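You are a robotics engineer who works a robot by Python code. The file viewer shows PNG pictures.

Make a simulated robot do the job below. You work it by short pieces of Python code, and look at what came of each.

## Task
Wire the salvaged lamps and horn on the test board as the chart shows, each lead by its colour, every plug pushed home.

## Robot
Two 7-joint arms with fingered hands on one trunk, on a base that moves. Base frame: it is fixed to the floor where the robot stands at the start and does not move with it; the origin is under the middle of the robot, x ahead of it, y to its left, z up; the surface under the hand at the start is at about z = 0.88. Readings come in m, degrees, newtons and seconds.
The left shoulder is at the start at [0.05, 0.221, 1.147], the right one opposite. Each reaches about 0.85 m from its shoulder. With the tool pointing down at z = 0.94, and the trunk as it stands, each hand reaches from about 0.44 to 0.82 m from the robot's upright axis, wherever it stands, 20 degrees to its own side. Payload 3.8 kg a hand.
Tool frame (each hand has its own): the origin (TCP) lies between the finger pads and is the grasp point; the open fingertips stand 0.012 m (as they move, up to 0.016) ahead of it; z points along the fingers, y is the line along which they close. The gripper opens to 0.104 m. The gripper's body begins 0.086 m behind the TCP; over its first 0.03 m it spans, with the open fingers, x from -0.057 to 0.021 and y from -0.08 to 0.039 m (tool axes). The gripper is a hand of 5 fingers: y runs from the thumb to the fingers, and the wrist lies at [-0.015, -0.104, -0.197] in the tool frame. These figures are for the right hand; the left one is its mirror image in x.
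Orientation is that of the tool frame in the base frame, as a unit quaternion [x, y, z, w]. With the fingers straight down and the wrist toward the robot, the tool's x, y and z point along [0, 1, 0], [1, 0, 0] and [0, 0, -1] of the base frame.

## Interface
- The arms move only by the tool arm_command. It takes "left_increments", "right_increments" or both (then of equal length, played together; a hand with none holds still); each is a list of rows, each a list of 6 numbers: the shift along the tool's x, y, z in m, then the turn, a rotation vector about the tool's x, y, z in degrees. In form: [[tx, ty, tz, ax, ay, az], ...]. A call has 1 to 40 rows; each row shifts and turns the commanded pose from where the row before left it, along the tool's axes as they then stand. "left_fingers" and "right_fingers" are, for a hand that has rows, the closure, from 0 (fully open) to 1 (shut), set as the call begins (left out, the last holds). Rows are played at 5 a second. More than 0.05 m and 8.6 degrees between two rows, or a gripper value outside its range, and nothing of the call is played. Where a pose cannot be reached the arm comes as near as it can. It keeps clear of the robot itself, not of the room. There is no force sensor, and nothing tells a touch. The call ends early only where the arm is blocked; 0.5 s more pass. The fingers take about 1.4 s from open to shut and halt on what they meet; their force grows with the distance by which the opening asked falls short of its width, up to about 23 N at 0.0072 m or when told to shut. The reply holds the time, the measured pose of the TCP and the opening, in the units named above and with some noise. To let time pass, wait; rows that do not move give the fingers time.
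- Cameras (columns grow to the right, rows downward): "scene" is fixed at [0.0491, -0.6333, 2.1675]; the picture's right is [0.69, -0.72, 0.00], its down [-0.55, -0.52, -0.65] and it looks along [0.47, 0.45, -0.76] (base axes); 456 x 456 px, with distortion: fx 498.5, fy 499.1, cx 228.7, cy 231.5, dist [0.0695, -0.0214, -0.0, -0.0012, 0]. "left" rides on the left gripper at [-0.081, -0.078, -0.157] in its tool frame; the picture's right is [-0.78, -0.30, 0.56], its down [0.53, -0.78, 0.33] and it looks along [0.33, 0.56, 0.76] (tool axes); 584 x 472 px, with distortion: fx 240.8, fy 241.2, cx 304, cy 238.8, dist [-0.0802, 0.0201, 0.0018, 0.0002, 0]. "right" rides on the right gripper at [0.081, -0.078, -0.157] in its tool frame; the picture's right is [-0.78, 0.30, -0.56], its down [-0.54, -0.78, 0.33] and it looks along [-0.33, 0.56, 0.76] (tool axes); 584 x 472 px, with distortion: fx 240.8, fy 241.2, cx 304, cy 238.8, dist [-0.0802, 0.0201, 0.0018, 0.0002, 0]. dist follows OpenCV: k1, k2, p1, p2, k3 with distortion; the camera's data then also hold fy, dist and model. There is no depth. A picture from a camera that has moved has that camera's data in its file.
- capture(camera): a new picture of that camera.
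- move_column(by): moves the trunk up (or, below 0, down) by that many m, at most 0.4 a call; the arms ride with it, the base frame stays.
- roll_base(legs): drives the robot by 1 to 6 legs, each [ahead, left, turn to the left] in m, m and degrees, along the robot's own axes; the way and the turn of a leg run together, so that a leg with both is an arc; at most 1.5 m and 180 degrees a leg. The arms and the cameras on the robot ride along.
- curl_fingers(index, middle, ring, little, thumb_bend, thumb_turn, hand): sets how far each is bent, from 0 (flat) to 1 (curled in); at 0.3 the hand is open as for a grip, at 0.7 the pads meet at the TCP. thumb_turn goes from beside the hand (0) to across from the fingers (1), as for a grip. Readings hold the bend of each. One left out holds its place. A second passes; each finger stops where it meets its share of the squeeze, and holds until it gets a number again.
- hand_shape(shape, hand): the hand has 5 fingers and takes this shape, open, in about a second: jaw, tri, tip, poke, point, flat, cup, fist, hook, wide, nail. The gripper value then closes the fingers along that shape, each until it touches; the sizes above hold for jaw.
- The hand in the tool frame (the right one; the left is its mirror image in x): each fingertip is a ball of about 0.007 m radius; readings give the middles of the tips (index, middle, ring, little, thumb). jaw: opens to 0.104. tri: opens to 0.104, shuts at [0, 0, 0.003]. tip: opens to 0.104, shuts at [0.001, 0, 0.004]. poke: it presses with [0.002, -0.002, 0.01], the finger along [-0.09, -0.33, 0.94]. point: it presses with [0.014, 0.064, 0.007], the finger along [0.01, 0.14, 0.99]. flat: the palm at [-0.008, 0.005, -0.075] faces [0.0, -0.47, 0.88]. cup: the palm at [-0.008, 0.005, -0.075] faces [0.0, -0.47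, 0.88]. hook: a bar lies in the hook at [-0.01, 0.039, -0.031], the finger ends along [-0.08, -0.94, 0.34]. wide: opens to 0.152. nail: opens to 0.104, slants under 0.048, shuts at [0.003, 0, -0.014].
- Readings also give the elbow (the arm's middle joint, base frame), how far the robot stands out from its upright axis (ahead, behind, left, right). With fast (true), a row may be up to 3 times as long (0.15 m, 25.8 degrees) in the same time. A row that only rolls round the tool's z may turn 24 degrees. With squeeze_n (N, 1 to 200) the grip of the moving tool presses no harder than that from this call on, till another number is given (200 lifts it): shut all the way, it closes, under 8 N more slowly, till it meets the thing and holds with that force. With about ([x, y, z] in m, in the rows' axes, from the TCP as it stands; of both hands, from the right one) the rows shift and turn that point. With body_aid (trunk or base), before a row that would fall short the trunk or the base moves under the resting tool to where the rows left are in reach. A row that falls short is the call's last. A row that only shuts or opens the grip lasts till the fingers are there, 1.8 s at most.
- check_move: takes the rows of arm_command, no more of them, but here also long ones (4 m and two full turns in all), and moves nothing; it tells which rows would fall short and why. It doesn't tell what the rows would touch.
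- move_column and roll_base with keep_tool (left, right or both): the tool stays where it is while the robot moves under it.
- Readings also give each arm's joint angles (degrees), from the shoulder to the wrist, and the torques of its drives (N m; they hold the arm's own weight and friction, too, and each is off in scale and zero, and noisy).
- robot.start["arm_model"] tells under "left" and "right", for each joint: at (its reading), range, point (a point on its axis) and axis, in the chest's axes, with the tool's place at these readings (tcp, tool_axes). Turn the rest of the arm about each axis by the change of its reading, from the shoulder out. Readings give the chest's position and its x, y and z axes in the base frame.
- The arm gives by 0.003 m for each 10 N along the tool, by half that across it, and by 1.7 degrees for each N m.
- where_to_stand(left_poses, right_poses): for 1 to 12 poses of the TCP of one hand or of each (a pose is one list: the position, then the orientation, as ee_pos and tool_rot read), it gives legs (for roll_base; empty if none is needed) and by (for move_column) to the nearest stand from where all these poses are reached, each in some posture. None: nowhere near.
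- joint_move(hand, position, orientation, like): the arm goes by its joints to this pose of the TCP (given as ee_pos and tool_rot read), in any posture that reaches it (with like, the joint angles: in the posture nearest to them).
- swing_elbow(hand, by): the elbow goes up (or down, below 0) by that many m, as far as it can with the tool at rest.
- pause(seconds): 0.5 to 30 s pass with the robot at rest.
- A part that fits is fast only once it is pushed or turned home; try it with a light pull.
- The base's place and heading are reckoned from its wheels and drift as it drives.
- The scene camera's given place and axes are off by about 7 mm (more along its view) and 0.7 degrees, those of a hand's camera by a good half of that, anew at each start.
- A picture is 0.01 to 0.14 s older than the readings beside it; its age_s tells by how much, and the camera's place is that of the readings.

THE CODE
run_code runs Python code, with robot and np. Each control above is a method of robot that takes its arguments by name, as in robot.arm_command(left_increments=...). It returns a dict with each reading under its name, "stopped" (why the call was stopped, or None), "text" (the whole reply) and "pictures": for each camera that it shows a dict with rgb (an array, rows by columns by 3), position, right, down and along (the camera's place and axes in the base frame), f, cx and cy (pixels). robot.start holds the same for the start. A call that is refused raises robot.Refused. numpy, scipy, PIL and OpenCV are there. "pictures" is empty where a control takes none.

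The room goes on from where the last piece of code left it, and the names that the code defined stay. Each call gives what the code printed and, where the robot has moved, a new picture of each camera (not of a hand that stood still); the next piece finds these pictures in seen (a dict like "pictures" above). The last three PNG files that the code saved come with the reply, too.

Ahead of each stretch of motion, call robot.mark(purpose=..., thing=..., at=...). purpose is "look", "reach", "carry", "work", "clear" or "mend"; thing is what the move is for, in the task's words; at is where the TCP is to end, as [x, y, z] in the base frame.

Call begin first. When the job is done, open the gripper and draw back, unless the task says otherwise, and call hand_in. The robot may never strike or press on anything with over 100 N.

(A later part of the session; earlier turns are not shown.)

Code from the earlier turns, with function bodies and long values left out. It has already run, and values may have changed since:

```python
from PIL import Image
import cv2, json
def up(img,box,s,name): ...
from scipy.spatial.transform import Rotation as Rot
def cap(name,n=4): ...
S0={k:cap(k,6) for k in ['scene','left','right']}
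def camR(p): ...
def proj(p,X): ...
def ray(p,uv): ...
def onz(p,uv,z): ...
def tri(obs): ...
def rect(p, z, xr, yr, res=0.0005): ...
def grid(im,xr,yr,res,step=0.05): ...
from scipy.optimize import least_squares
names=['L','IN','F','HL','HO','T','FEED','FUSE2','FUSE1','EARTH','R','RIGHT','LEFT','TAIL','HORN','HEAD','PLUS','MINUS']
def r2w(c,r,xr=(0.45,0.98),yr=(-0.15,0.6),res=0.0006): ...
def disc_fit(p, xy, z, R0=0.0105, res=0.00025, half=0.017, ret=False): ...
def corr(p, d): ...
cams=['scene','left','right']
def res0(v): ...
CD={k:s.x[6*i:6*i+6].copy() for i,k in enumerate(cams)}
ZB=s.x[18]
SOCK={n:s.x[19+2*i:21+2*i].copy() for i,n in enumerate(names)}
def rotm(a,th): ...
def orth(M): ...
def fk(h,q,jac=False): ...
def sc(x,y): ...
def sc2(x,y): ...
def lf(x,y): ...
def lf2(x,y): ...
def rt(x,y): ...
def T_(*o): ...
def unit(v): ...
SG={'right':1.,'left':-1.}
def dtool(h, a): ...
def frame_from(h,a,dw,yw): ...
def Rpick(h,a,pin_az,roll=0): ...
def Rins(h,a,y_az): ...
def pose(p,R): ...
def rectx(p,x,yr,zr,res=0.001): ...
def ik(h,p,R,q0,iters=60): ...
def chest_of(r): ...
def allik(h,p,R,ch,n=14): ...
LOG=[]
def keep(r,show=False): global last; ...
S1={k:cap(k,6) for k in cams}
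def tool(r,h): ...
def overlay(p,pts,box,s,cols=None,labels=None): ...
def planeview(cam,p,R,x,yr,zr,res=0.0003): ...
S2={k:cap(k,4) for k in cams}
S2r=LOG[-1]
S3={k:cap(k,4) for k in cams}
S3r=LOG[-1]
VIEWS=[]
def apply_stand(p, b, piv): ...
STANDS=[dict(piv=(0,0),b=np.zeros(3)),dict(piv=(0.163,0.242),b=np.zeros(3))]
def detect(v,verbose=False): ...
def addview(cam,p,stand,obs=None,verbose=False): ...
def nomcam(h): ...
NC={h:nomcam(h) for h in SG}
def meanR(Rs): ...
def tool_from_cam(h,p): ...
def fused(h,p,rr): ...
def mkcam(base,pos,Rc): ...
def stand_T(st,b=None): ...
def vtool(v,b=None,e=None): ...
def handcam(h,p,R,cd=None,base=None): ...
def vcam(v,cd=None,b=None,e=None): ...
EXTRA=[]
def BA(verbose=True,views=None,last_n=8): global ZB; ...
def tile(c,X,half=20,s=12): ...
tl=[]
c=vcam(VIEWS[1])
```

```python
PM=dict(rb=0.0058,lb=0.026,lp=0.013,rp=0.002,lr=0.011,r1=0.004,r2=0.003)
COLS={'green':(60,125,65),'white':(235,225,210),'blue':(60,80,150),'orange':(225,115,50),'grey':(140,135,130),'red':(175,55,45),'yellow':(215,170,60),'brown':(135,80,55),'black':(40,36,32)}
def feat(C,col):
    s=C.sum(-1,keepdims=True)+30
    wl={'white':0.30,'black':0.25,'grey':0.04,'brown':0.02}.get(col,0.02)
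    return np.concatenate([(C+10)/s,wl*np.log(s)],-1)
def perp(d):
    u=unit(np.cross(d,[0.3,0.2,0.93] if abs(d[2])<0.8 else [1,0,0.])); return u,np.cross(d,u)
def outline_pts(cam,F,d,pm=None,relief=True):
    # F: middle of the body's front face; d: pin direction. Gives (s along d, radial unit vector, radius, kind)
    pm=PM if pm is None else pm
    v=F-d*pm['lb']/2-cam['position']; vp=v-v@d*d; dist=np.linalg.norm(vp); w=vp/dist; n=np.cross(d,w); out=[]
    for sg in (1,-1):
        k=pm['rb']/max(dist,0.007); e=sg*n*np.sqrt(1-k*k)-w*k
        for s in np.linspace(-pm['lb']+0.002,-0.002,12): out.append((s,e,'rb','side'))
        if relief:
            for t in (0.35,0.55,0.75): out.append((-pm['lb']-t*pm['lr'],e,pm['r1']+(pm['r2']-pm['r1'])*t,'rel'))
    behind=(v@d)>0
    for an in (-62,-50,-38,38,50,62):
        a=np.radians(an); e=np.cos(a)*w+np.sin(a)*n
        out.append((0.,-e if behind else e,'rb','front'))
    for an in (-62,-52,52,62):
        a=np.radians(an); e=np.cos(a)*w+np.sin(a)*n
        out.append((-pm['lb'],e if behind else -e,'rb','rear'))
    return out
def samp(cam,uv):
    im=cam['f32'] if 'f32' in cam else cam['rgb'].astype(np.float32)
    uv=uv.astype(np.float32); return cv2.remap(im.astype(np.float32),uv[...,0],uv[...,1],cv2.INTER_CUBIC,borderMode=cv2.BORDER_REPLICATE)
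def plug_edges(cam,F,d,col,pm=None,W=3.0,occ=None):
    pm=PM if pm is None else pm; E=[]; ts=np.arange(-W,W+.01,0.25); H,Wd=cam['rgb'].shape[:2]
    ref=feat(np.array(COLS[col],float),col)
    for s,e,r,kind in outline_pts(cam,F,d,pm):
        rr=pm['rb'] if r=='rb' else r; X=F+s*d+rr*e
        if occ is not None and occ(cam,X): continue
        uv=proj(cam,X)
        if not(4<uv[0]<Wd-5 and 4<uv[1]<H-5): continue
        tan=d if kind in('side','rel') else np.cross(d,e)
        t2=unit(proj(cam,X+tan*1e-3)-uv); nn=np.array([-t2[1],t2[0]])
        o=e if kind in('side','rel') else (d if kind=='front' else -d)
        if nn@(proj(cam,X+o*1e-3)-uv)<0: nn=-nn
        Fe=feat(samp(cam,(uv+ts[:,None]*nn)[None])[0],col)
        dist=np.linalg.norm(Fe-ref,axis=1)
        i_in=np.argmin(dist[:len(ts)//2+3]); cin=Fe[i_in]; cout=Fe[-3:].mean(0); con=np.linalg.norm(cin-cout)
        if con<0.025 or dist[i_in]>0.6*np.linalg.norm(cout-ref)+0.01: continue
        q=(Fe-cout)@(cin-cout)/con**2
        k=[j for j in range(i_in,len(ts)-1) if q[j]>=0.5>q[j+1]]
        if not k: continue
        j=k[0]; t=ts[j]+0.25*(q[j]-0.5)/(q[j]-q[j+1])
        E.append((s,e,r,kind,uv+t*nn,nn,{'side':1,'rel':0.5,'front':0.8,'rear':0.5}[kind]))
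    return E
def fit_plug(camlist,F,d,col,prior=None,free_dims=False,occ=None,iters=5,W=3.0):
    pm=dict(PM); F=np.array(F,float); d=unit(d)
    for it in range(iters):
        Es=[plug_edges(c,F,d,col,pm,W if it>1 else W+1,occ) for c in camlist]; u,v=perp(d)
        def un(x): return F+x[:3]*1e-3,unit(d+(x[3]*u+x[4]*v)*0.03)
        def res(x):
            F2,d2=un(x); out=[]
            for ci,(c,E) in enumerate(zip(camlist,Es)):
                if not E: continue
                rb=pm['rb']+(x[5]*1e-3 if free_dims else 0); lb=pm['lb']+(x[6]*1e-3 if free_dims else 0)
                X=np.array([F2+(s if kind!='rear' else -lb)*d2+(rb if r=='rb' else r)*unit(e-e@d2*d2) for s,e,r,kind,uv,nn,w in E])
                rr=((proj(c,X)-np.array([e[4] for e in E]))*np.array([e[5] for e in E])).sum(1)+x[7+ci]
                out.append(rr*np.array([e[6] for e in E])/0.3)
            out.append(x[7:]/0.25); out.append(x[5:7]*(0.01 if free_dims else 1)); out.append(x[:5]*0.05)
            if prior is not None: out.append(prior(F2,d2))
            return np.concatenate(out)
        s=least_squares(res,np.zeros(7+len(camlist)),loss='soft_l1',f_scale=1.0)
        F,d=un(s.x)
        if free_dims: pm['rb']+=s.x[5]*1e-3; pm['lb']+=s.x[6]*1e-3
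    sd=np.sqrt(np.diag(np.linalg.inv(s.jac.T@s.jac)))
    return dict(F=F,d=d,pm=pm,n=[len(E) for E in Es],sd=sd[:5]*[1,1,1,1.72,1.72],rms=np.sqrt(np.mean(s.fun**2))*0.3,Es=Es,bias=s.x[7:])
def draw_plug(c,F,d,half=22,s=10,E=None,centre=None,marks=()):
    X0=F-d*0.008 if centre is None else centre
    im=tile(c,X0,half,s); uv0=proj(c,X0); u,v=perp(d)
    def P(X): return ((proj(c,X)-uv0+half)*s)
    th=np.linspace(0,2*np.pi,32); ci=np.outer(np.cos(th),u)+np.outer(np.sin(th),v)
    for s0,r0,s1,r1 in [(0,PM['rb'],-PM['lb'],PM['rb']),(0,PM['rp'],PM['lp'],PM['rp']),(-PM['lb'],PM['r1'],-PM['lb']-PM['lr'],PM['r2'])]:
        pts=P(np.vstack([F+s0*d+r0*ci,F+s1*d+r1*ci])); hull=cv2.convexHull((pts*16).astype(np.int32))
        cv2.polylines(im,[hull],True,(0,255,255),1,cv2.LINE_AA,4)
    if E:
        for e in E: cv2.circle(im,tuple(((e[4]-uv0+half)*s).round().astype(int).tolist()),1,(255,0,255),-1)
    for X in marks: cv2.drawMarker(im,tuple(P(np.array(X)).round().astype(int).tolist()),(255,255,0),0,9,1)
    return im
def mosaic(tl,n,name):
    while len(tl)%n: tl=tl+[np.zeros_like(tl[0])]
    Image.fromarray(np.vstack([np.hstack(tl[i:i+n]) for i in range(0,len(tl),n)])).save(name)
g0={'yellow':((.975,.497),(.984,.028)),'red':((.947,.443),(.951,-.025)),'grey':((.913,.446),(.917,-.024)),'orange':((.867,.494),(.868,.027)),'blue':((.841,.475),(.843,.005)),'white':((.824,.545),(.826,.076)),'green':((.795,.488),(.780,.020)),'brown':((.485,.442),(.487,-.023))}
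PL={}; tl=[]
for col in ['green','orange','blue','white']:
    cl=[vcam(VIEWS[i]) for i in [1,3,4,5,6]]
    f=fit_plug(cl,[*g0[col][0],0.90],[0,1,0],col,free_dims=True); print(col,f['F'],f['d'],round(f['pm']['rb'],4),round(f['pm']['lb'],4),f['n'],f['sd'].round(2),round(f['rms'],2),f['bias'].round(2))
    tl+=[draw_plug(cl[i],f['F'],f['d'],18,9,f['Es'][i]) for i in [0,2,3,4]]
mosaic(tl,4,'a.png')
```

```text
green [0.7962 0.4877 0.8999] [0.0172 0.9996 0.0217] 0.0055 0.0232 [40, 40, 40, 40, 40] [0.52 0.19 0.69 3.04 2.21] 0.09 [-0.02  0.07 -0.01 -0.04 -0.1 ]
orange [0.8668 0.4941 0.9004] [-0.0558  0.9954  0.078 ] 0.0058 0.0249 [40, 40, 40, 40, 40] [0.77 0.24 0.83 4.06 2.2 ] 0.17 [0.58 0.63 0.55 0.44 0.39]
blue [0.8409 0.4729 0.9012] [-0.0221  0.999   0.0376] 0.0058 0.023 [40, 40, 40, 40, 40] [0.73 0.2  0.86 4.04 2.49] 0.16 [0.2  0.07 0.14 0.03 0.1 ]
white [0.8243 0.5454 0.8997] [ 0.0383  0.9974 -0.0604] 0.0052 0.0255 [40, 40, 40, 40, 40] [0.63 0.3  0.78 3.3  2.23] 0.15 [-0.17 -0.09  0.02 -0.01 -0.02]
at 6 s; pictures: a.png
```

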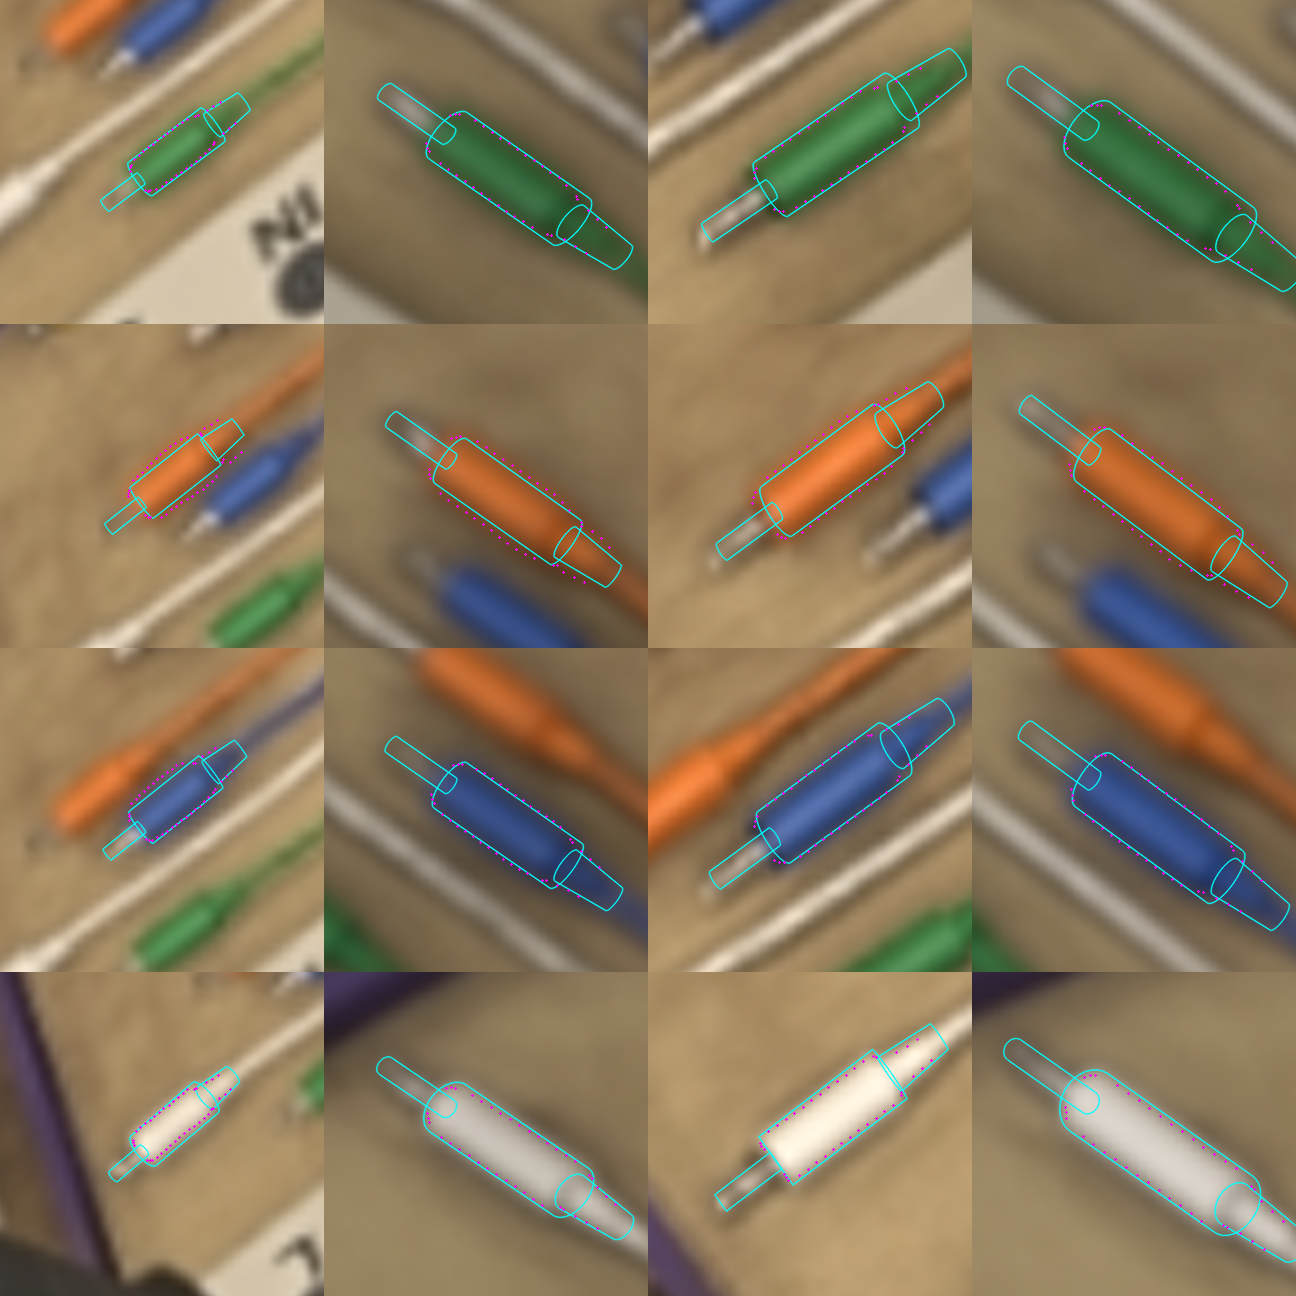

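```python
PM.update(rb=0.0055,lb=0.026,lp=0.014,r1=0.0038,r2=0.0028,lr=0.011)
def flatprior(F,d): return np.array([(F[2]-(ZB-0.0148))/0.0002,d[2]/0.005])
tl=[]
for col in g0:
    for side,vs,dd in [('left',[1,3,4,5,6],[0,1,0]),('right',[0,1,2],[0,-1,0])]:
        if col=='brown': vs=[0,1] if side=='left' else [2,4,6]
        cl=[vcam(VIEWS[i]) for i in vs]
        f=fit_plug(cl,[*g0[col][side=='right'],0.90],dd,col,prior=flatprior); PL[col,side]=(f['F'],f['d'])
        print(col,side,f['F'],round(np.degrees(np.arctan2(f['d'][1],f['d'][0])),1),f['n'],f['sd'].round(2),round(f['rms'],2))
        tl+=[draw_plug(cl[i],f['F'],f['d'],16,6,f['Es'][i]) for i in [0,-1]]
for side,F,dd,vs in [('near',[0.517,-0.103,0.9],[-1,0,0],[0,2]),('far',[0.985,-0.101,0.9],[1,0,0],[0,2])]:
    cl=[vcam(VIEWS[i]) for i in vs]; f=fit_plug(cl,F,dd,'black',prior=flatprior); PL['black',side]=(f['F'],f['d']); print(side,f['F'],f['d'],f['n'])
    tl+=[draw_plug(cl[i],f['F'],f['d'],16,6,f['Es'][i]) for i in [0,-1]]
mosaic(tl,8,'a.png')
```

```text
yellow left [0.9759 0.4938 0.9   ] 90.6 [40, 40, 40, 40, 40] [0.32 0.18 0.21 0.84 0.29] 0.26
yellow right [0.9829 0.0315 0.9   ] -89.8 [40, 40, 38] [0.42 0.29 0.22 1.27 0.43] 0.24
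red left [0.9477 0.4429 0.8999] 89.9 [40, 40, 40, 40, 40] [0.35 0.17 0.26 0.77 0.28] 0.16
red right [ 0.9503 -0.0222  0.8997] -89.9 [40, 40, 40] [0.48 0.32 0.34 1.21 0.41] 0.21
grey left [0.9135 0.4444 0.9006] 90.3 [40, 40, 40, 40, 40] [0.38 0.16 0.33 0.71 0.27] 0.3
grey right [ 0.9156 -0.02    0.9015] -89.9 [40, 40, 40] [0.55 0.36 0.47 1.25 0.43] 0.4
orange left [0.8674 0.4943 0.8998] 89.2 [40, 40, 40, 40, 40] [0.28 0.15 0.27 0.63 0.26] 0.19
orange right [0.8655 0.0309 0.9002] -92.5 [40, 40, 40] [0.4  0.28 0.19 1.19 0.4 ] 0.29
blue left [0.8417 0.4735 0.9002] 89.4 [40, 40, 40, 40, 40] [0.21 0.15 0.19 0.59 0.26] 0.21
blue right [0.8429 0.0087 0.9   ] -92.4 [40, 40, 40] [0.34 0.25 0.23 1.03 0.36] 0.17
white left [0.824  0.5454 0.9002] 90.4 [40, 40, 40, 40, 40] [0.19 0.15 0.17 0.55 0.25] 0.15
white right [0.8259 0.0785 0.9002] -89.5 [40, 40, 40] [0.33 0.25 0.21 0.93 0.34] 0.21
green left [0.7963 0.4881 0.8999] 88.1 [40, 40, 40, 40, 40] [0.2  0.15 0.22 0.51 0.25] 0.16
green right [0.7786 0.0237 0.8998] -91.9 [40, 40, 40] [0.36 0.25 0.32 0.88 0.33] 0.16
brown left [0.4845 0.4438 0.9001] 90.7 [40, 40] [0.22 0.3  0.22 0.73 0.34] 0.21
brown right [ 0.4855 -0.0222  0.9   ] -91.0 [40, 40, 35] [0.12 0.25 0.2  0.42 0.3 ] 0.22
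near [ 0.5153 -0.1027  0.9007] [-0.9999  0.0159 -0.0024] [40, 40]
far [ 0.9803 -0.1006  0.9002] [ 0.9998  0.0204 -0.0005] [40, 40]
at 6 s; pictures: a.png
```

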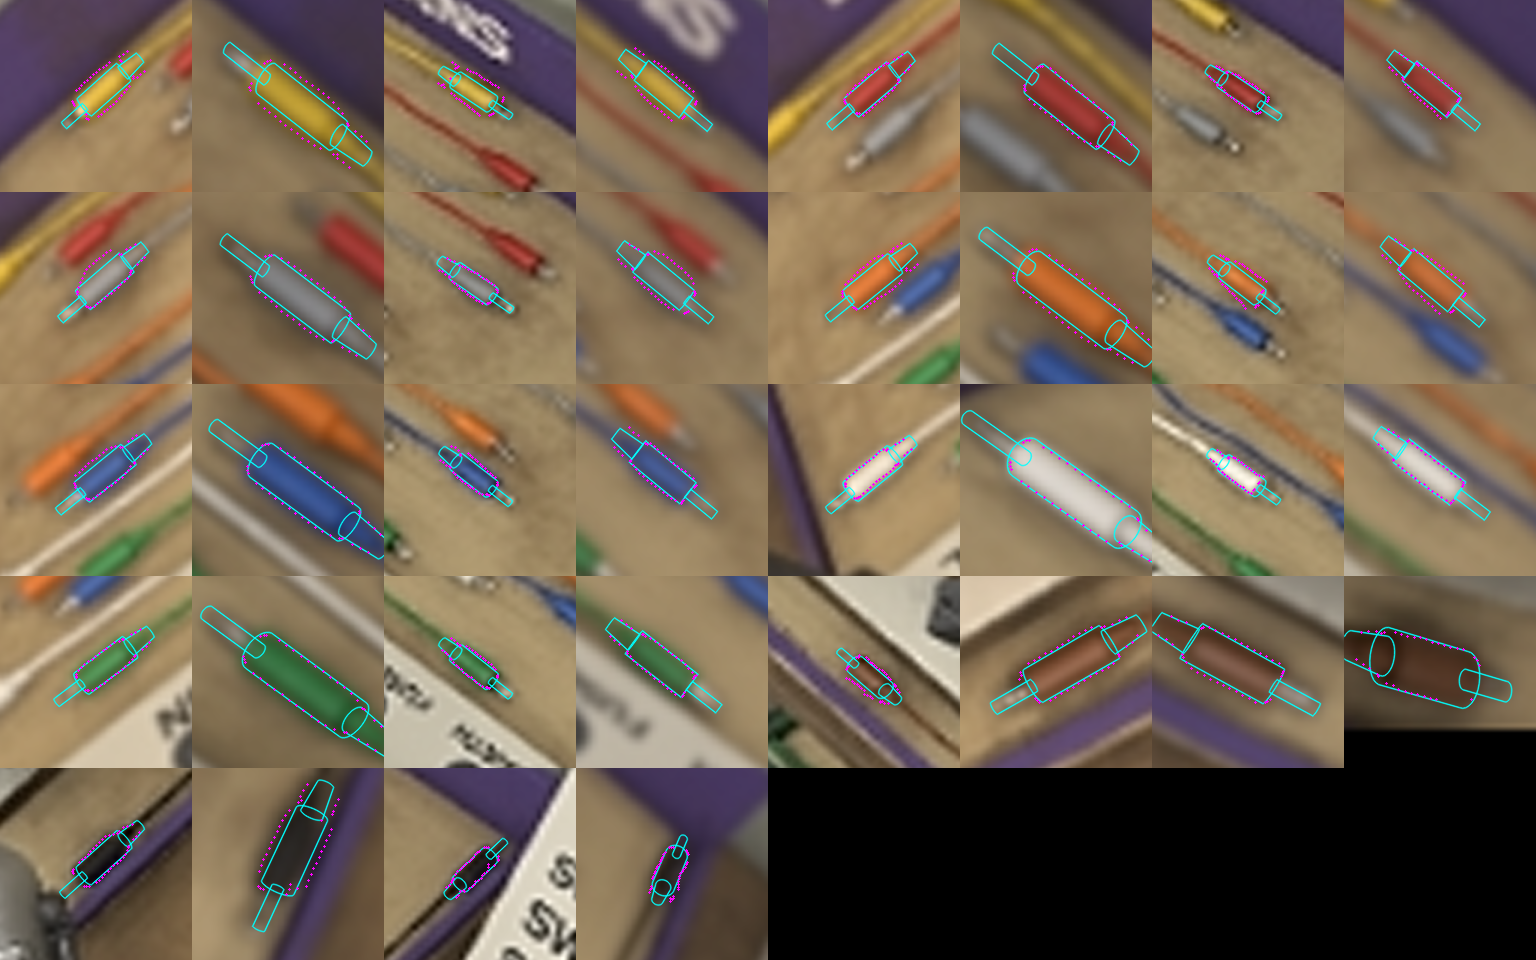

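```python
from scipy.spatial.transform import Slerp
from scipy.interpolate import PchipInterpolator, CubicSpline
PINCH={h:np.array([0.0,0.0,0.004]) for h in SG}
CUR={'stand':1}
def to_board(p,R):
    Rz,t=stand_T(STANDS[CUR['stand']]); return Rz@p+t,Rz@R
CMD={h:to_board(*VIEWS[i]['T']) for h,i in [('left',5),('right',6)]}   # my tally of the commanded pose, board frame
def tcp_for(h,pinch,R): return (np.array(pinch,float)-R@PINCH[h],R)
def ang(Ra,Rb): return np.degrees(np.linalg.norm(Rot.from_matrix(Ra.T@Rb).as_rotvec()))
def dense(W,n=400):
    # smooth curve through the poses W, by a mixed measure of way and turn
    d=[max(np.linalg.norm(W[i+1][0]-W[i][0])/0.04,ang(W[i][1],W[i+1][1])/7.5,1e-3) for i in range(len(W)-1)]
    u=np.r_[0,np.cumsum(d)]; P=np.array([w[0] for w in W])
    uu=np.linspace(0,u[-1],n)
    pos=PchipInterpolator(u,P,axis=0)(uu) if len(W)>2 else np.array([np.interp(uu,u,P[:,k]) for k in range(3)]).T
    Rs=Slerp(u,Rot.from_matrix(np.array([w[1] for w in W])))(uu)
    ds=np.maximum(np.linalg.norm(np.diff(pos,axis=0),axis=1)/0.04,np.degrees((Rs[:-1].inv()*Rs[1:]).magnitude())/7.5)+1e-9
    return pos,Rs,np.r_[0,np.cumsum(ds)]
def sample(D,N,ease=True):
    pos,Rs,s=D; t=np.linspace(0,1,N+1)
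    if ease and N>=4:
        k=min(2.5,N/3); tm=(np.arange(N)+.5); v=np.minimum(1,np.minimum(tm,N-tm)/k); t=np.r_[0,np.cumsum(v)]/v.sum()
    q=np.clip(t*s[-1],0,s[-1]); P=np.array([np.interp(q,s,pos[:,k]) for k in range(3)]).T
    return list(zip(P,Slerp(s,Rs)(q).as_matrix()))
def rows_of(T):
    return [np.r_[T[i][1].T@(T[i+1][0]-T[i][0]),np.degrees(Rot.from_matrix(T[i][1].T@T[i+1][1]).as_rotvec())].round(6).tolist() for i in range(len(T)-1)]
def plan(W,speed=1.0,N=None,ease=True):
    D={h:dense([CMD[h]]+list(w)) for h,w in W.items()}
    if N is None:
        L=max(d[2][-1] for d in D.values())/speed; N=int(np.ceil(L+(2.5 if L>2.5 else 0)))
    return {h:sample(D[h],max(N,1),ease) for h in D}
def check(T):
    r=robot.check_move(**{h+'_increments':rows_of(t) for h,t in T.items()}); print(r['text']); return r
def brief(r):
    print('t',r['clock'],'stopped',r['stopped'],'chest',r['chest position'])
    for h in SG:
        p,R=to_board(*tool(r,h))
        print(h,'pos',p.round(4),'err mm',((p-CMD[h][0])*1e3).round(1),'deg',round(ang(R,CMD[h][1]),2),'open',r[h+'_opening'],'q',np.round(r[h+'_joint angles']).astype(int).tolist(),'elbow',np.round(r[h+'_elbow'],2).tolist(),'tips',r[h+'_fingertips'][0],r[h+'_fingertips'][4])
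def play(T,fingers=None,quiet=False,**kw):
    a={h+'_increments':rows_of(t) for h,t in T.items()}
    for h,c in (fingers or {}).items(): a[h+'_fingers']=float(c)
    r=keep(robot.arm_command(**a,**kw))
    for h,t in T.items(): CMD[h]=t[-1]
    if r['stopped']: print(r['text'])
    if not quiet: brief(r)
    return r
def grip_pose(h,F,d,a=45,roll=0,s=0.017,dz=0.0022,off=0.0):
    az=np.degrees(np.arctan2(d[1],d[0])); R=Rpick(h,a,az,roll)
    P=F-d*s+R[:,1]*off; P[2]=ZB-0.0148+dz
    return tcp_for(h,P,R)
def shifted(T,dp): return (T[0]+np.array(dp,float),T[1])
gR=grip_pose('right',*PL['green','right']); gL=grip_pose('left',*PL['green','left'])
waitL=tcp_for('left',[0.775,0.52,1.0],Rpick('left',72,88))
T=plan({'right':[shifted(gR,[0,0,0.045])],'left':[waitL]})
print(len(T['right'])); r=check(T); print(r.keys())
```

```text
11
every row is in reach
left fingertips at the last pose, as now bent (base frame): [[0.835, 0.516, 1.002], [0.773, 0.512, 1.051], [0.77, 0.525, 1.064], [0.769, 0.533, 1.074], [0.717, 0.521, 1.001]]
right fingertips at the last pose, as now bent (base frame): [[0.837, 0.04, 0.945], [0.777, 0.071, 0.987], [0.773, 0.065, 1.004], [0.772, 0.061, 1.017], [0.719, 0.044, 0.946]]
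dict_keys(['stopped', 'text', 'every row is in reach', 'left fingertips at the last pose, as now bent (base frame)', 'right fingertips at the last pose, as now bent (base frame)', 'pictures'])
at 6 s; pictures: scene
```

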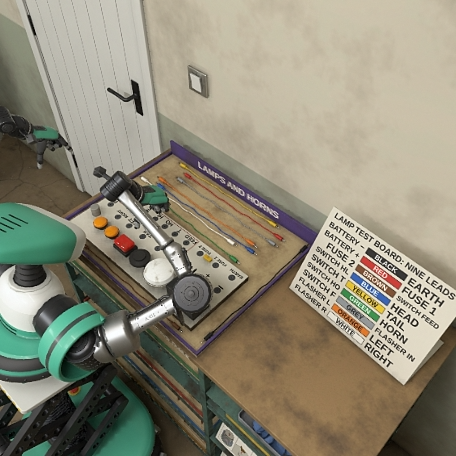

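```python
def snap(n=4,add=True,scene=False):
    global SN,VW,CAM
    rr=LOG[-1]; SN={k:cap(k,n) for k in (cams if scene else cams[1:])}; VW={}; CAM={}
    for h in SG:
        v=dict(cam=h,p=SN[h],stand=CUR['stand'],e=np.zeros(6),T=fused(h,SN[h],rr),rr=rr); detect(v); pnp(v); detect(v); pnp(v)
        VW[h]=v; CAM[h]=vcam(v)
        if add: VIEWS.append(v)
        p,R=vtool(v)
        print(h,'sockets',list(v['obs']),'e',(v['e'][:3]*1e3).round(1),np.degrees(v['e'][3:]).round(2),'rms',v.get('rms'),'| true-cmd',((p-CMD[h][0])*1e3).round(1),np.degrees(Rot.from_matrix(R@CMD[h][1].T).as_rotvec()).round(2))
    if scene: CAM['scene']=corr(SN['scene'],CD['scene'])
def pnp(v):
    if not v['obs']: return
    X=np.array([[*SOCK[n],ZB] for n in v['obs']]); U=np.array(list(v['obs'].values()))
    f=lambda e:np.r_[((proj(vcam(v,e=e*1e-3),X)-U)/0.1).ravel(),e[:3]/1.0,e[3:]/(np.radians(.15)*1e3)]
    s=least_squares(f,v['e']*1e3,loss='soft_l1',f_scale=2.); v['e']=s.x*1e-3; v['rms']=round(float(np.sqrt(np.mean(s.fun[:-6]**2))*0.1),2)
robot.mark(purpose='reach',thing='green lead',at=gR[0].tolist())
r=play(T,{'right':0.8,'left':0.8})
snap(scene=True)
```

```text
t 8.5 stopped None chest [0.2047, 0.2458, 1.0668]
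right pos [0.7769 0.0438 0.947 ] err mm [-2.4  0.4 -3.2] deg 0.53 open 0.0187 q [125, 30, -108, 96, -126, 98, -132] elbow [0.5, -0.1, 1.14] tips [0.0001, 0.017, 0.0037] [0.0001, -0.0176, 0.003]
left pos [0.7754 0.5176 1.0036] err mm [ 0.5 -1.1 -0.2] deg 0.2 open 0.0169 q [-21, 138, 41, 99, 88, -61, 41] elbow [0.39, 0.65, 1.23] tips [-0.0016, 0.0168, 0.0033] [0.0002, -0.0173, 0.0036]
right sockets ['FUSE2', 'FUSE1', 'EARTH', 'MINUS'] e [-0.8  0.3  3.7] [ 0.   -0.1   0.15] rms 0.07 | true-cmd [-3.2  0.3  0.9] [-0.22  0.29  0.25]
left sockets ['L', 'IN', 'F', 'R'] e [-1.3  1.5  1.1] [0.04 0.17 0.1 ] rms 0.04 | true-cmd [-0.4  0.2  0.9] [-0.13  0.01  0.02]
at 8 s; pictures: scene, right, left
```

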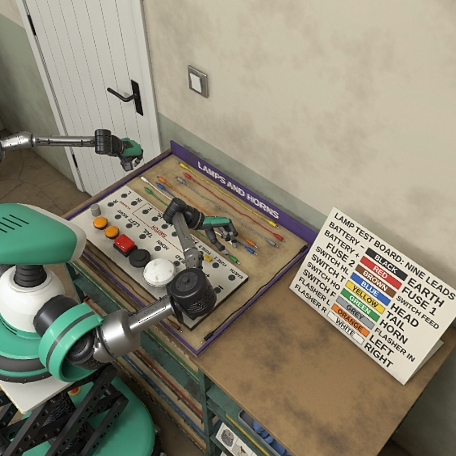

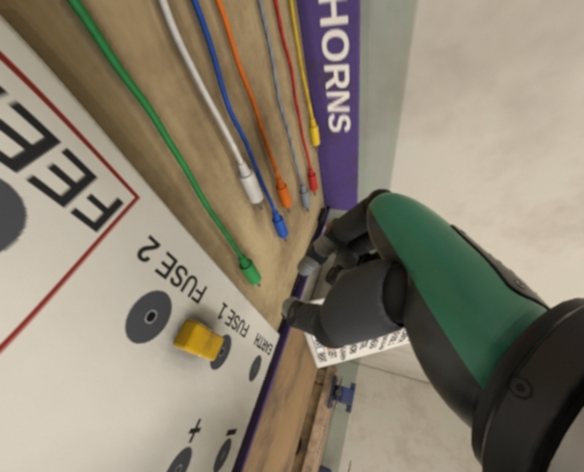

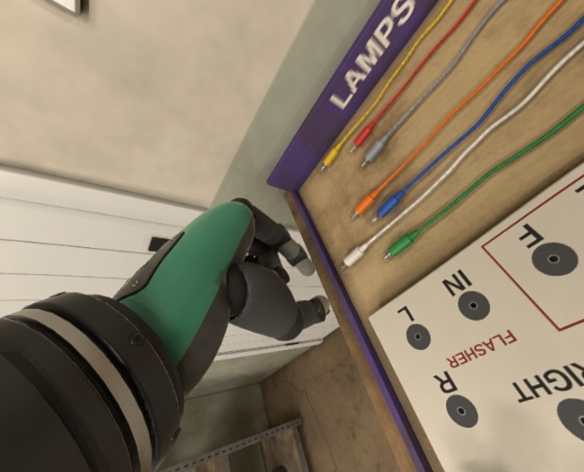

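```python
BA()
CAM={h:vcam(VW[h]) for h in SG}
def tipcircles(h,cam,T,rr,half=45,s=8,extra=()):
    p,R=T; X0=p+R@PINCH[h]; im=tile(cam,X0,half,s); uv0=proj(cam,X0)
    for t in [rr[h+'_fingertips'][0],rr[h+'_fingertips'][4]]:
        X=p+R@np.array(t); v=unit(X-cam['position']); a,b=perp(v); th=np.linspace(0,2*np.pi,40)
        pts=(proj(cam,X+0.007*(np.outer(np.cos(th),a)+np.outer(np.sin(th),b)))-uv0+half)*s
        cv2.polylines(im,[(pts*16).astype(np.int32)],True,(255,255,0),1,cv2.LINE_AA,4)
    return im
tl=[tipcircles(h,CAM[h],vtool(VW[h]),LOG[-1]) for h in ['left','right']]
tl+=[tile(CAM['right'],[*SOCK['FUSE2'],ZB],36,10),tile(CAM['left'],[*SOCK['F'],ZB],36,10)]
mosaic(tl,2,'a.png')
up(SN['scene']['rgb'],(80,110,270,290),6,'b.png')
```

```text
cost 35.1 nobs 206 ZB 0.9116 0.0011
scene [ 2.8  0.1 -6.5] [0.24 0.11 0.11] sd [3.2 3.3 3.4]
left [-2.6  1.  -5.3] [0.12 0.14 0.37] sd [1.3 1.7 1.4]
right [-1.4  1.6  7.9] [-0.1   0.19 -0.23] sd [1.2 1.6 1.2]
[array([-0.0001,  0.0008,  0.0007]), array([0.0002, 0.0018, 0.0013])]
right 14 [ 0.1  0.3 -0.3] [-0.    0.04  0.04] rms 0.02
left 8 [-0.4  0.5  0.1] [ 0.02  0.04 -0.02] rms 0.02
right 14 [ 0.2 -0.2 -0.3] [-0.02 -0.01 -0.04] rms 0.02
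left 7 [ 0.5 -0.2  0.3] [ 0.01 -0.07 -0.03] rms 0.03
right 12 [-0.1 -0.1 -0.2] [-0.04  0.02 -0.  ] rms 0.03
right 4 [ 0.  -0.   0.3] [-0.01 -0.02  0.05] rms 0.02
left 4 [-0.3 -0.  -0. ] [0.   0.03 0.04] rms 0.02
at 8 s; pictures: a.png, b.png
```

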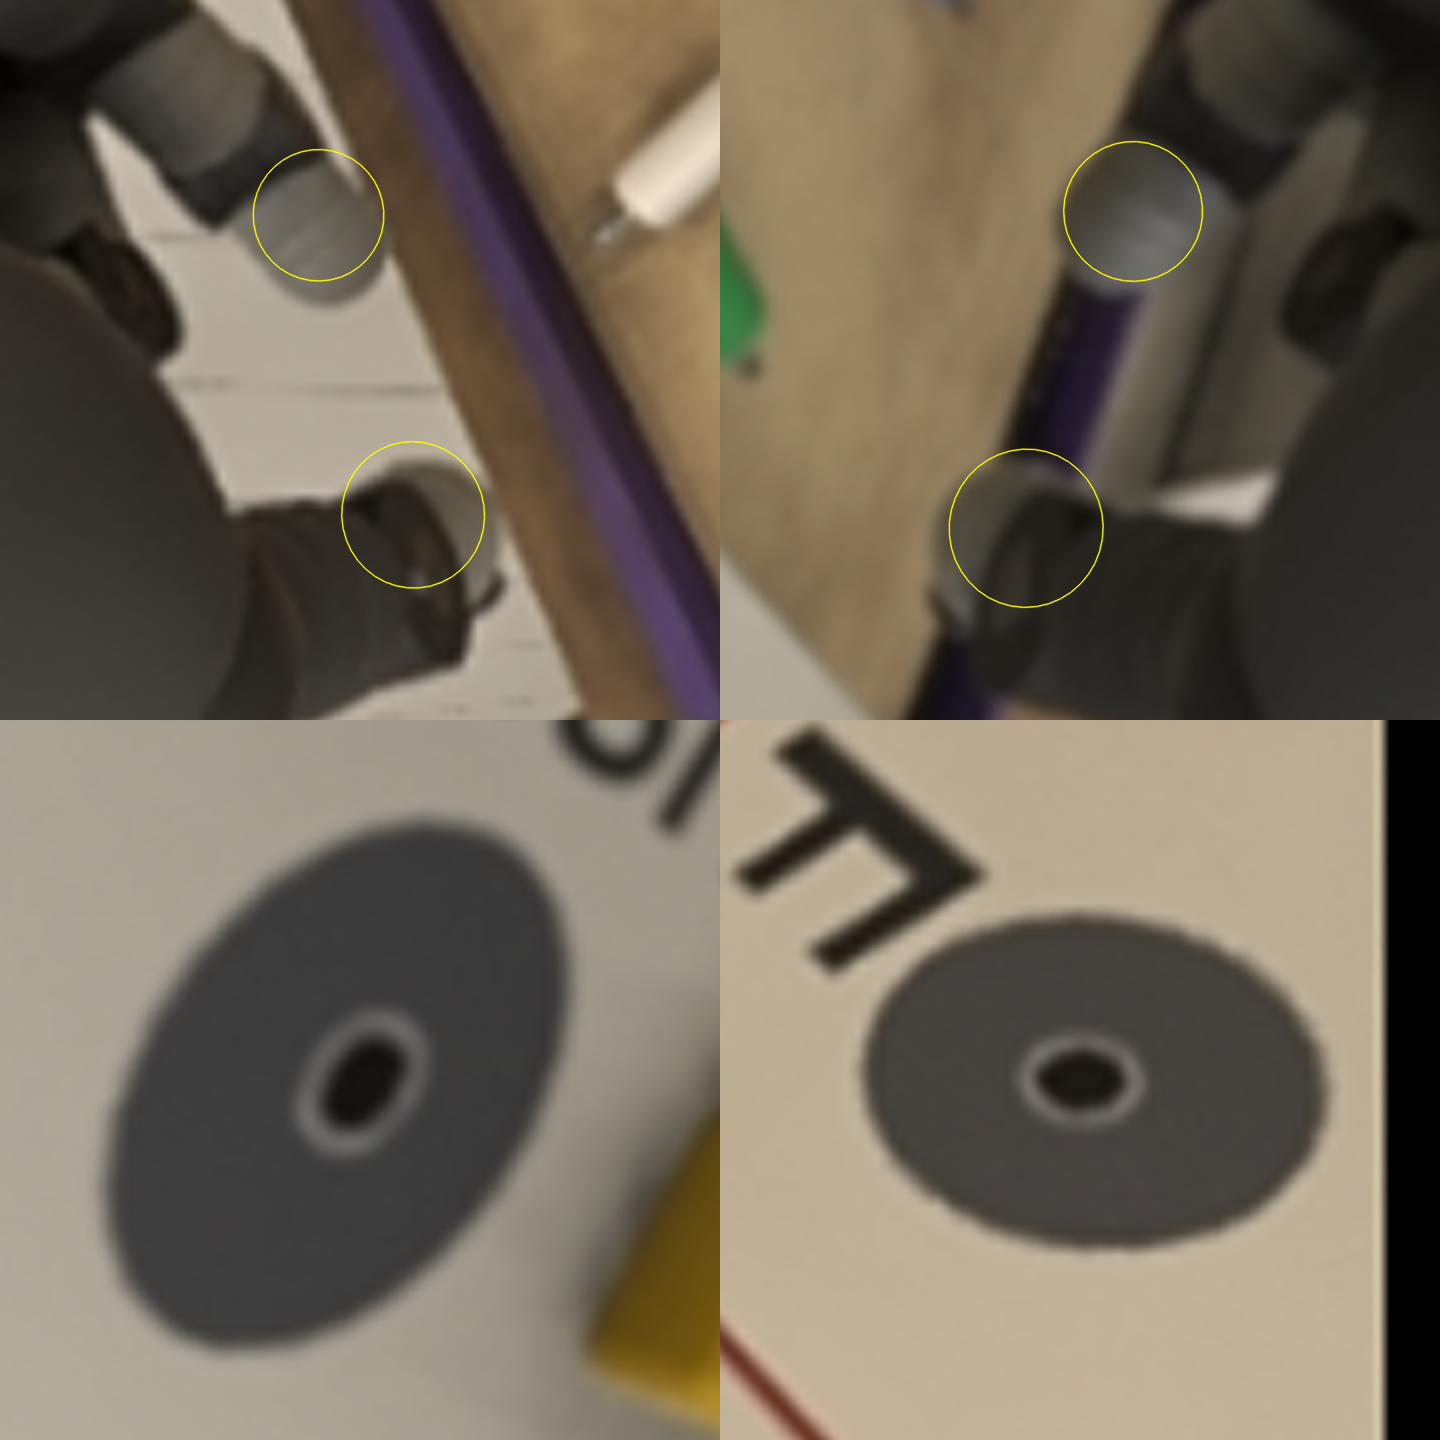

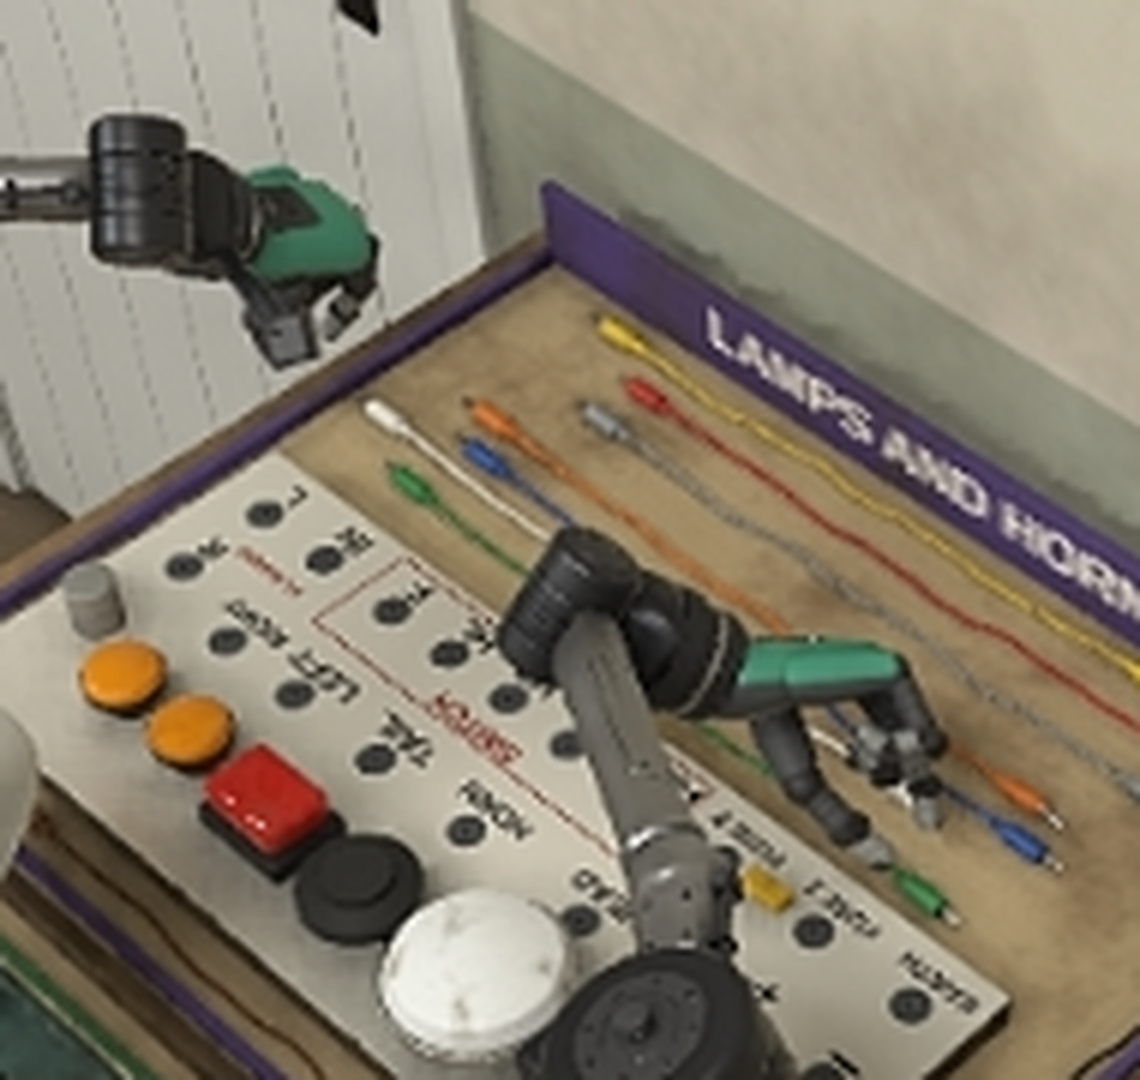

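```python
def refit_lying(col,side,extra=(),vs=None):
    if vs is None:
        vs=[1,3,4,5,6] if side=='left' else [0,1,2]
        if col=='brown': vs=[0,1] if side=='left' else [2,4,6]
    cl=[vcam(VIEWS[i]) for i in vs]+list(extra); F,d=PL[col,side]; F=F.copy(); F[2]=ZB-0.0148
    f=fit_plug(cl,F,d,col,prior=flatprior); PL[col,side]=(f['F'],f['d']); return f,cl
for col in g0:
    for side in ['left','right']:
        f,cl=refit_lying(col,side,[CAM[side]] if col!='brown' else [])
        print(col,side,f['F'],round(np.degrees(np.arctan2(f['d'][1],f['d'][0])),1),f['n'],round(f['rms'],2))
p,R=vtool(VW['right'])
a=planeview(CAM['right'],p,R,0.0,(-0.07,0.07),(-0.12,0.03),0.0002); b=planeview(corr(SN['scene'],CD['scene']),p,R,0.0,(-0.07,0.07),(-0.12,0.03),0.0002)
Image.fromarray(np.hstack([np.clip(a*1.6,0,255).astype(np.uint8),b])).save('a.png')
print(R.T@unit(p-CAM['right']['position']),R.T@unit(p-S0['scene']['position']))
```

```text
yellow left [0.98   0.4961 0.8967] 90.6 [40, 40, 40, 40, 40, 40] 0.26
yellow right [0.9871 0.0298 0.896 ] -89.5 [40, 40, 40, 40] 0.27
red left [0.9519 0.4448 0.8964] 89.9 [40, 40, 40, 40, 40, 40] 0.17
red right [ 0.9544 -0.0236  0.8957] -89.6 [40, 40, 40, 40] 0.22
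grey left [0.9174 0.4464 0.8971] 90.3 [40, 40, 40, 40, 40, 40] 0.28
grey right [ 0.9191 -0.0214  0.8966] -93.0 [40, 40, 40, 40] 0.29
orange left [0.8713 0.4966 0.8961] 89.6 [40, 40, 40, 40, 40, 40] 0.22
orange right [0.8694 0.0301 0.8966] -89.9 [40, 40, 40, 40] 0.25
blue left [0.845  0.4755 0.8968] 89.7 [40, 40, 40, 40, 40, 40] 0.2
blue right [0.8462 0.0078 0.8962] -90.4 [40, 40, 40, 40] 0.22
white left [0.8274 0.5478 0.8967] 90.3 [40, 40, 40, 40, 40, 40] 0.14
white right [0.829  0.0781 0.8968] -88.6 [40, 40, 40, 39] 0.24
green left [0.7998 0.4904 0.896 ] 88.0 [40, 40, 40, 40, 40, 40] 0.19
green right [0.7817 0.0227 0.896 ] -91.9 [40, 40, 40, 40] 0.19
brown left [0.4855 0.4455 0.8967] 90.6 [40, 40] 0.21
brown right [ 0.4864 -0.0231  0.8965] -91.1 [40, 40, 36] 0.22
[-0.425   0.405   0.8096] [0.8609 0.4551 0.2274]
at 8 s; pictures: a.png
```

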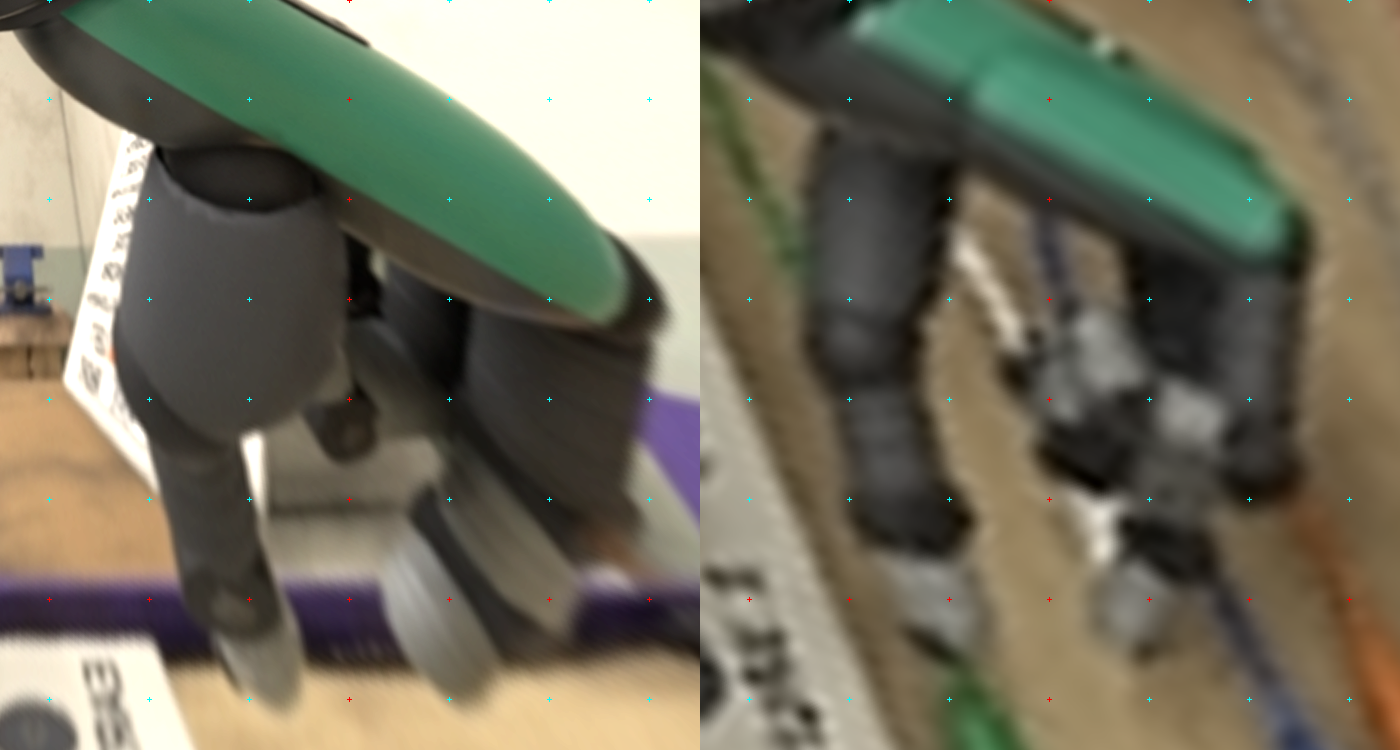

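```python
def edge_scan(c,z,y,xs):
    G=np.stack([xs,np.full_like(xs,y),np.full_like(xs,z)],-1); I=samp(c,proj(c,G)[None])[0]; return I
xs=np.arange(0.745,0.768,0.0005)
for y in [0.0,0.04,0.08,0.15]:
    I=edge_scan(CAM['right'],ZB,y,xs)[:,2]; g=np.diff(I); print(y,xs[np.argmin(g)]+0.00025)
for y in [0.4,0.47,0.52]:
    I=edge_scan(CAM['left'],ZB,y,xs)[:,2]; g=np.diff(I); print(y,xs[np.argmin(g)]+0.00025)
# left camera body as seen from the scene camera
p,R=vtool(VW['left']); c=corr(SN['scene'],CD['scene']); cl=CAM['left']
im=tile(c,cl['position'],25,14); uv0=proj(c,cl['position'])
for sx in (-1,1):
  for sy in (-1,1):
    for dz in (0.0,-0.024):
        X=cl['position']+cl['right']*0.02*sx+cl['down']*0.02*sy+cl['along']*dz
        cv2.drawMarker(im,tuple(((proj(c,X)-uv0+25)*14).astype(int).tolist()),(255,0,0) if dz==0 else (0,255,255),0,9,1)
c1=corr(S1['scene'],CD['scene']); cl=vcam(VIEWS[1]); im2=tile(c1,cl['position'],25,14); uv0=proj(c1,cl['position'])
for sx in (-1,1):
  for sy in (-1,1):
    for dz in (0.0,-0.024):
        X=cl['position']+cl['right']*0.02*sx+cl['down']*0.02*sy+cl['along']*dz
        cv2.drawMarker(im2,tuple(((proj(c1,X)-uv0+25)*14).astype(int).tolist()),(255,0,0) if dz==0 else (0,255,255),0,9,1)
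Image.fromarray(np.hstack([im,im2])).save('a.png')
gR=grip_pose('right',*PL['green','right'],roll=-5,dz=0.003,off=0.009)
c=handcam('right',*gR); print(gR[0],c['position'],c['right'],c['down'],c['along'])
```

```text
0.0 0.7547499999999989
0.04 0.754249999999999
0.08 0.754249999999999
0.15 0.754249999999999
0.4 0.7462499999999999
0.47 0.7532499999999991
0.52 0.7532499999999991
[0.7916 0.0423 0.9026] [0.7268 0.2059 0.9592] [ 0.3738 -0.1624  0.9132] [-0.7806 -0.5869  0.2152] [ 0.501  -0.7932 -0.3461]
at 8 s; pictures: a.png
```

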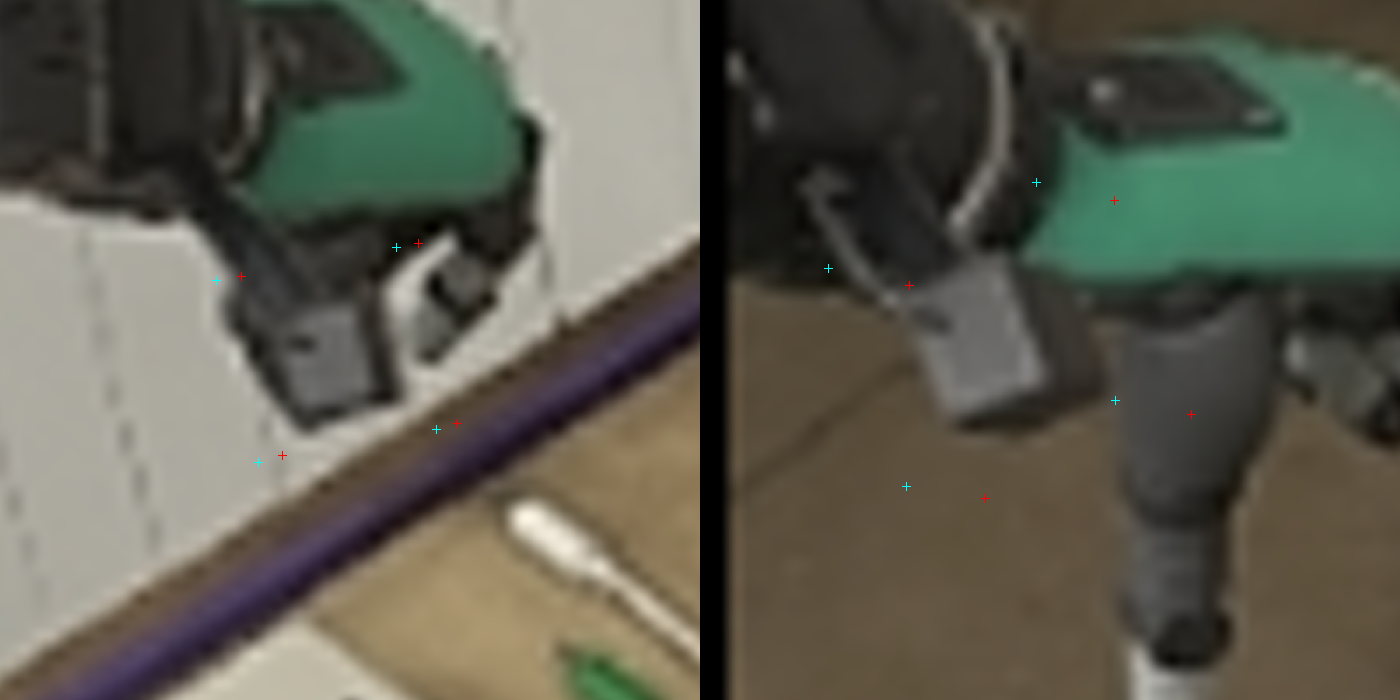

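```python
PINCH={h:np.array([0.0,0.0,0.005]) for h in SG}
def rebase(hs=('left','right')):
    for h in hs: CMD[h]=vtool(VW[h])
rebase()
gR=grip_pose('right',*PL['green','right'],roll=-5,dz=0.0030,off=0.007)
T=plan({'right':[shifted(gR,[-0.002,0,0.012]),gR]},N=5)
r=play(T)
snap(scene=True)
def inhand_view(h,col,F,d,half=40,s=9):
    p,R=vtool(VW[h]); X0=p+R@PINCH[h]
    return draw_plug(CAM[h],F,d,half,s,centre=X0,marks=[X0])
mosaic([inhand_view('right','green',*PL['green','right']),draw_plug(CAM['scene'],*PL['green','right'],20,18)],2,'a.png')
```

```text
t 9.9 stopped None chest [0.2045, 0.2457, 1.0668]
right pos [0.7918 0.0425 0.9025] err mm [ 2.1 -0.5 -0.8] deg 0.14 open 0.0189 q [120, 28, -110, 90, -125, 95, -134] elbow [0.51, -0.09, 1.12] tips [0.0001, 0.017, 0.0037] [0.0001, -0.0176, 0.003]
left pos [0.7759 0.5205 1.0039] err mm [-0.4  0.4  0.4] deg 0.05 open 0.0169 q [-20, 138, 41, 99, 88, -61, 41] elbow [0.39, 0.65, 1.23] tips [-0.0016, 0.0168, 0.0033] [0.0002, -0.0173, 0.0036]
right sockets ['FUSE2', 'EARTH'] e [ 0.1  0.4 -0.6] [-0.02 -0.02  0.07] rms 0.01 | true-cmd [ 1.7  0.7 -1.4] [ 0.06 -0.2   0.12]
left sockets ['L', 'IN', 'F', 'R'] e [-0.2  0.  -0.1] [0.   0.01 0.04] rms 0.01 | true-cmd [-0.2  0.2  0.1] [-0.07 -0.01  0.01]
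at 10 s; pictures: scene, right, a.png
```

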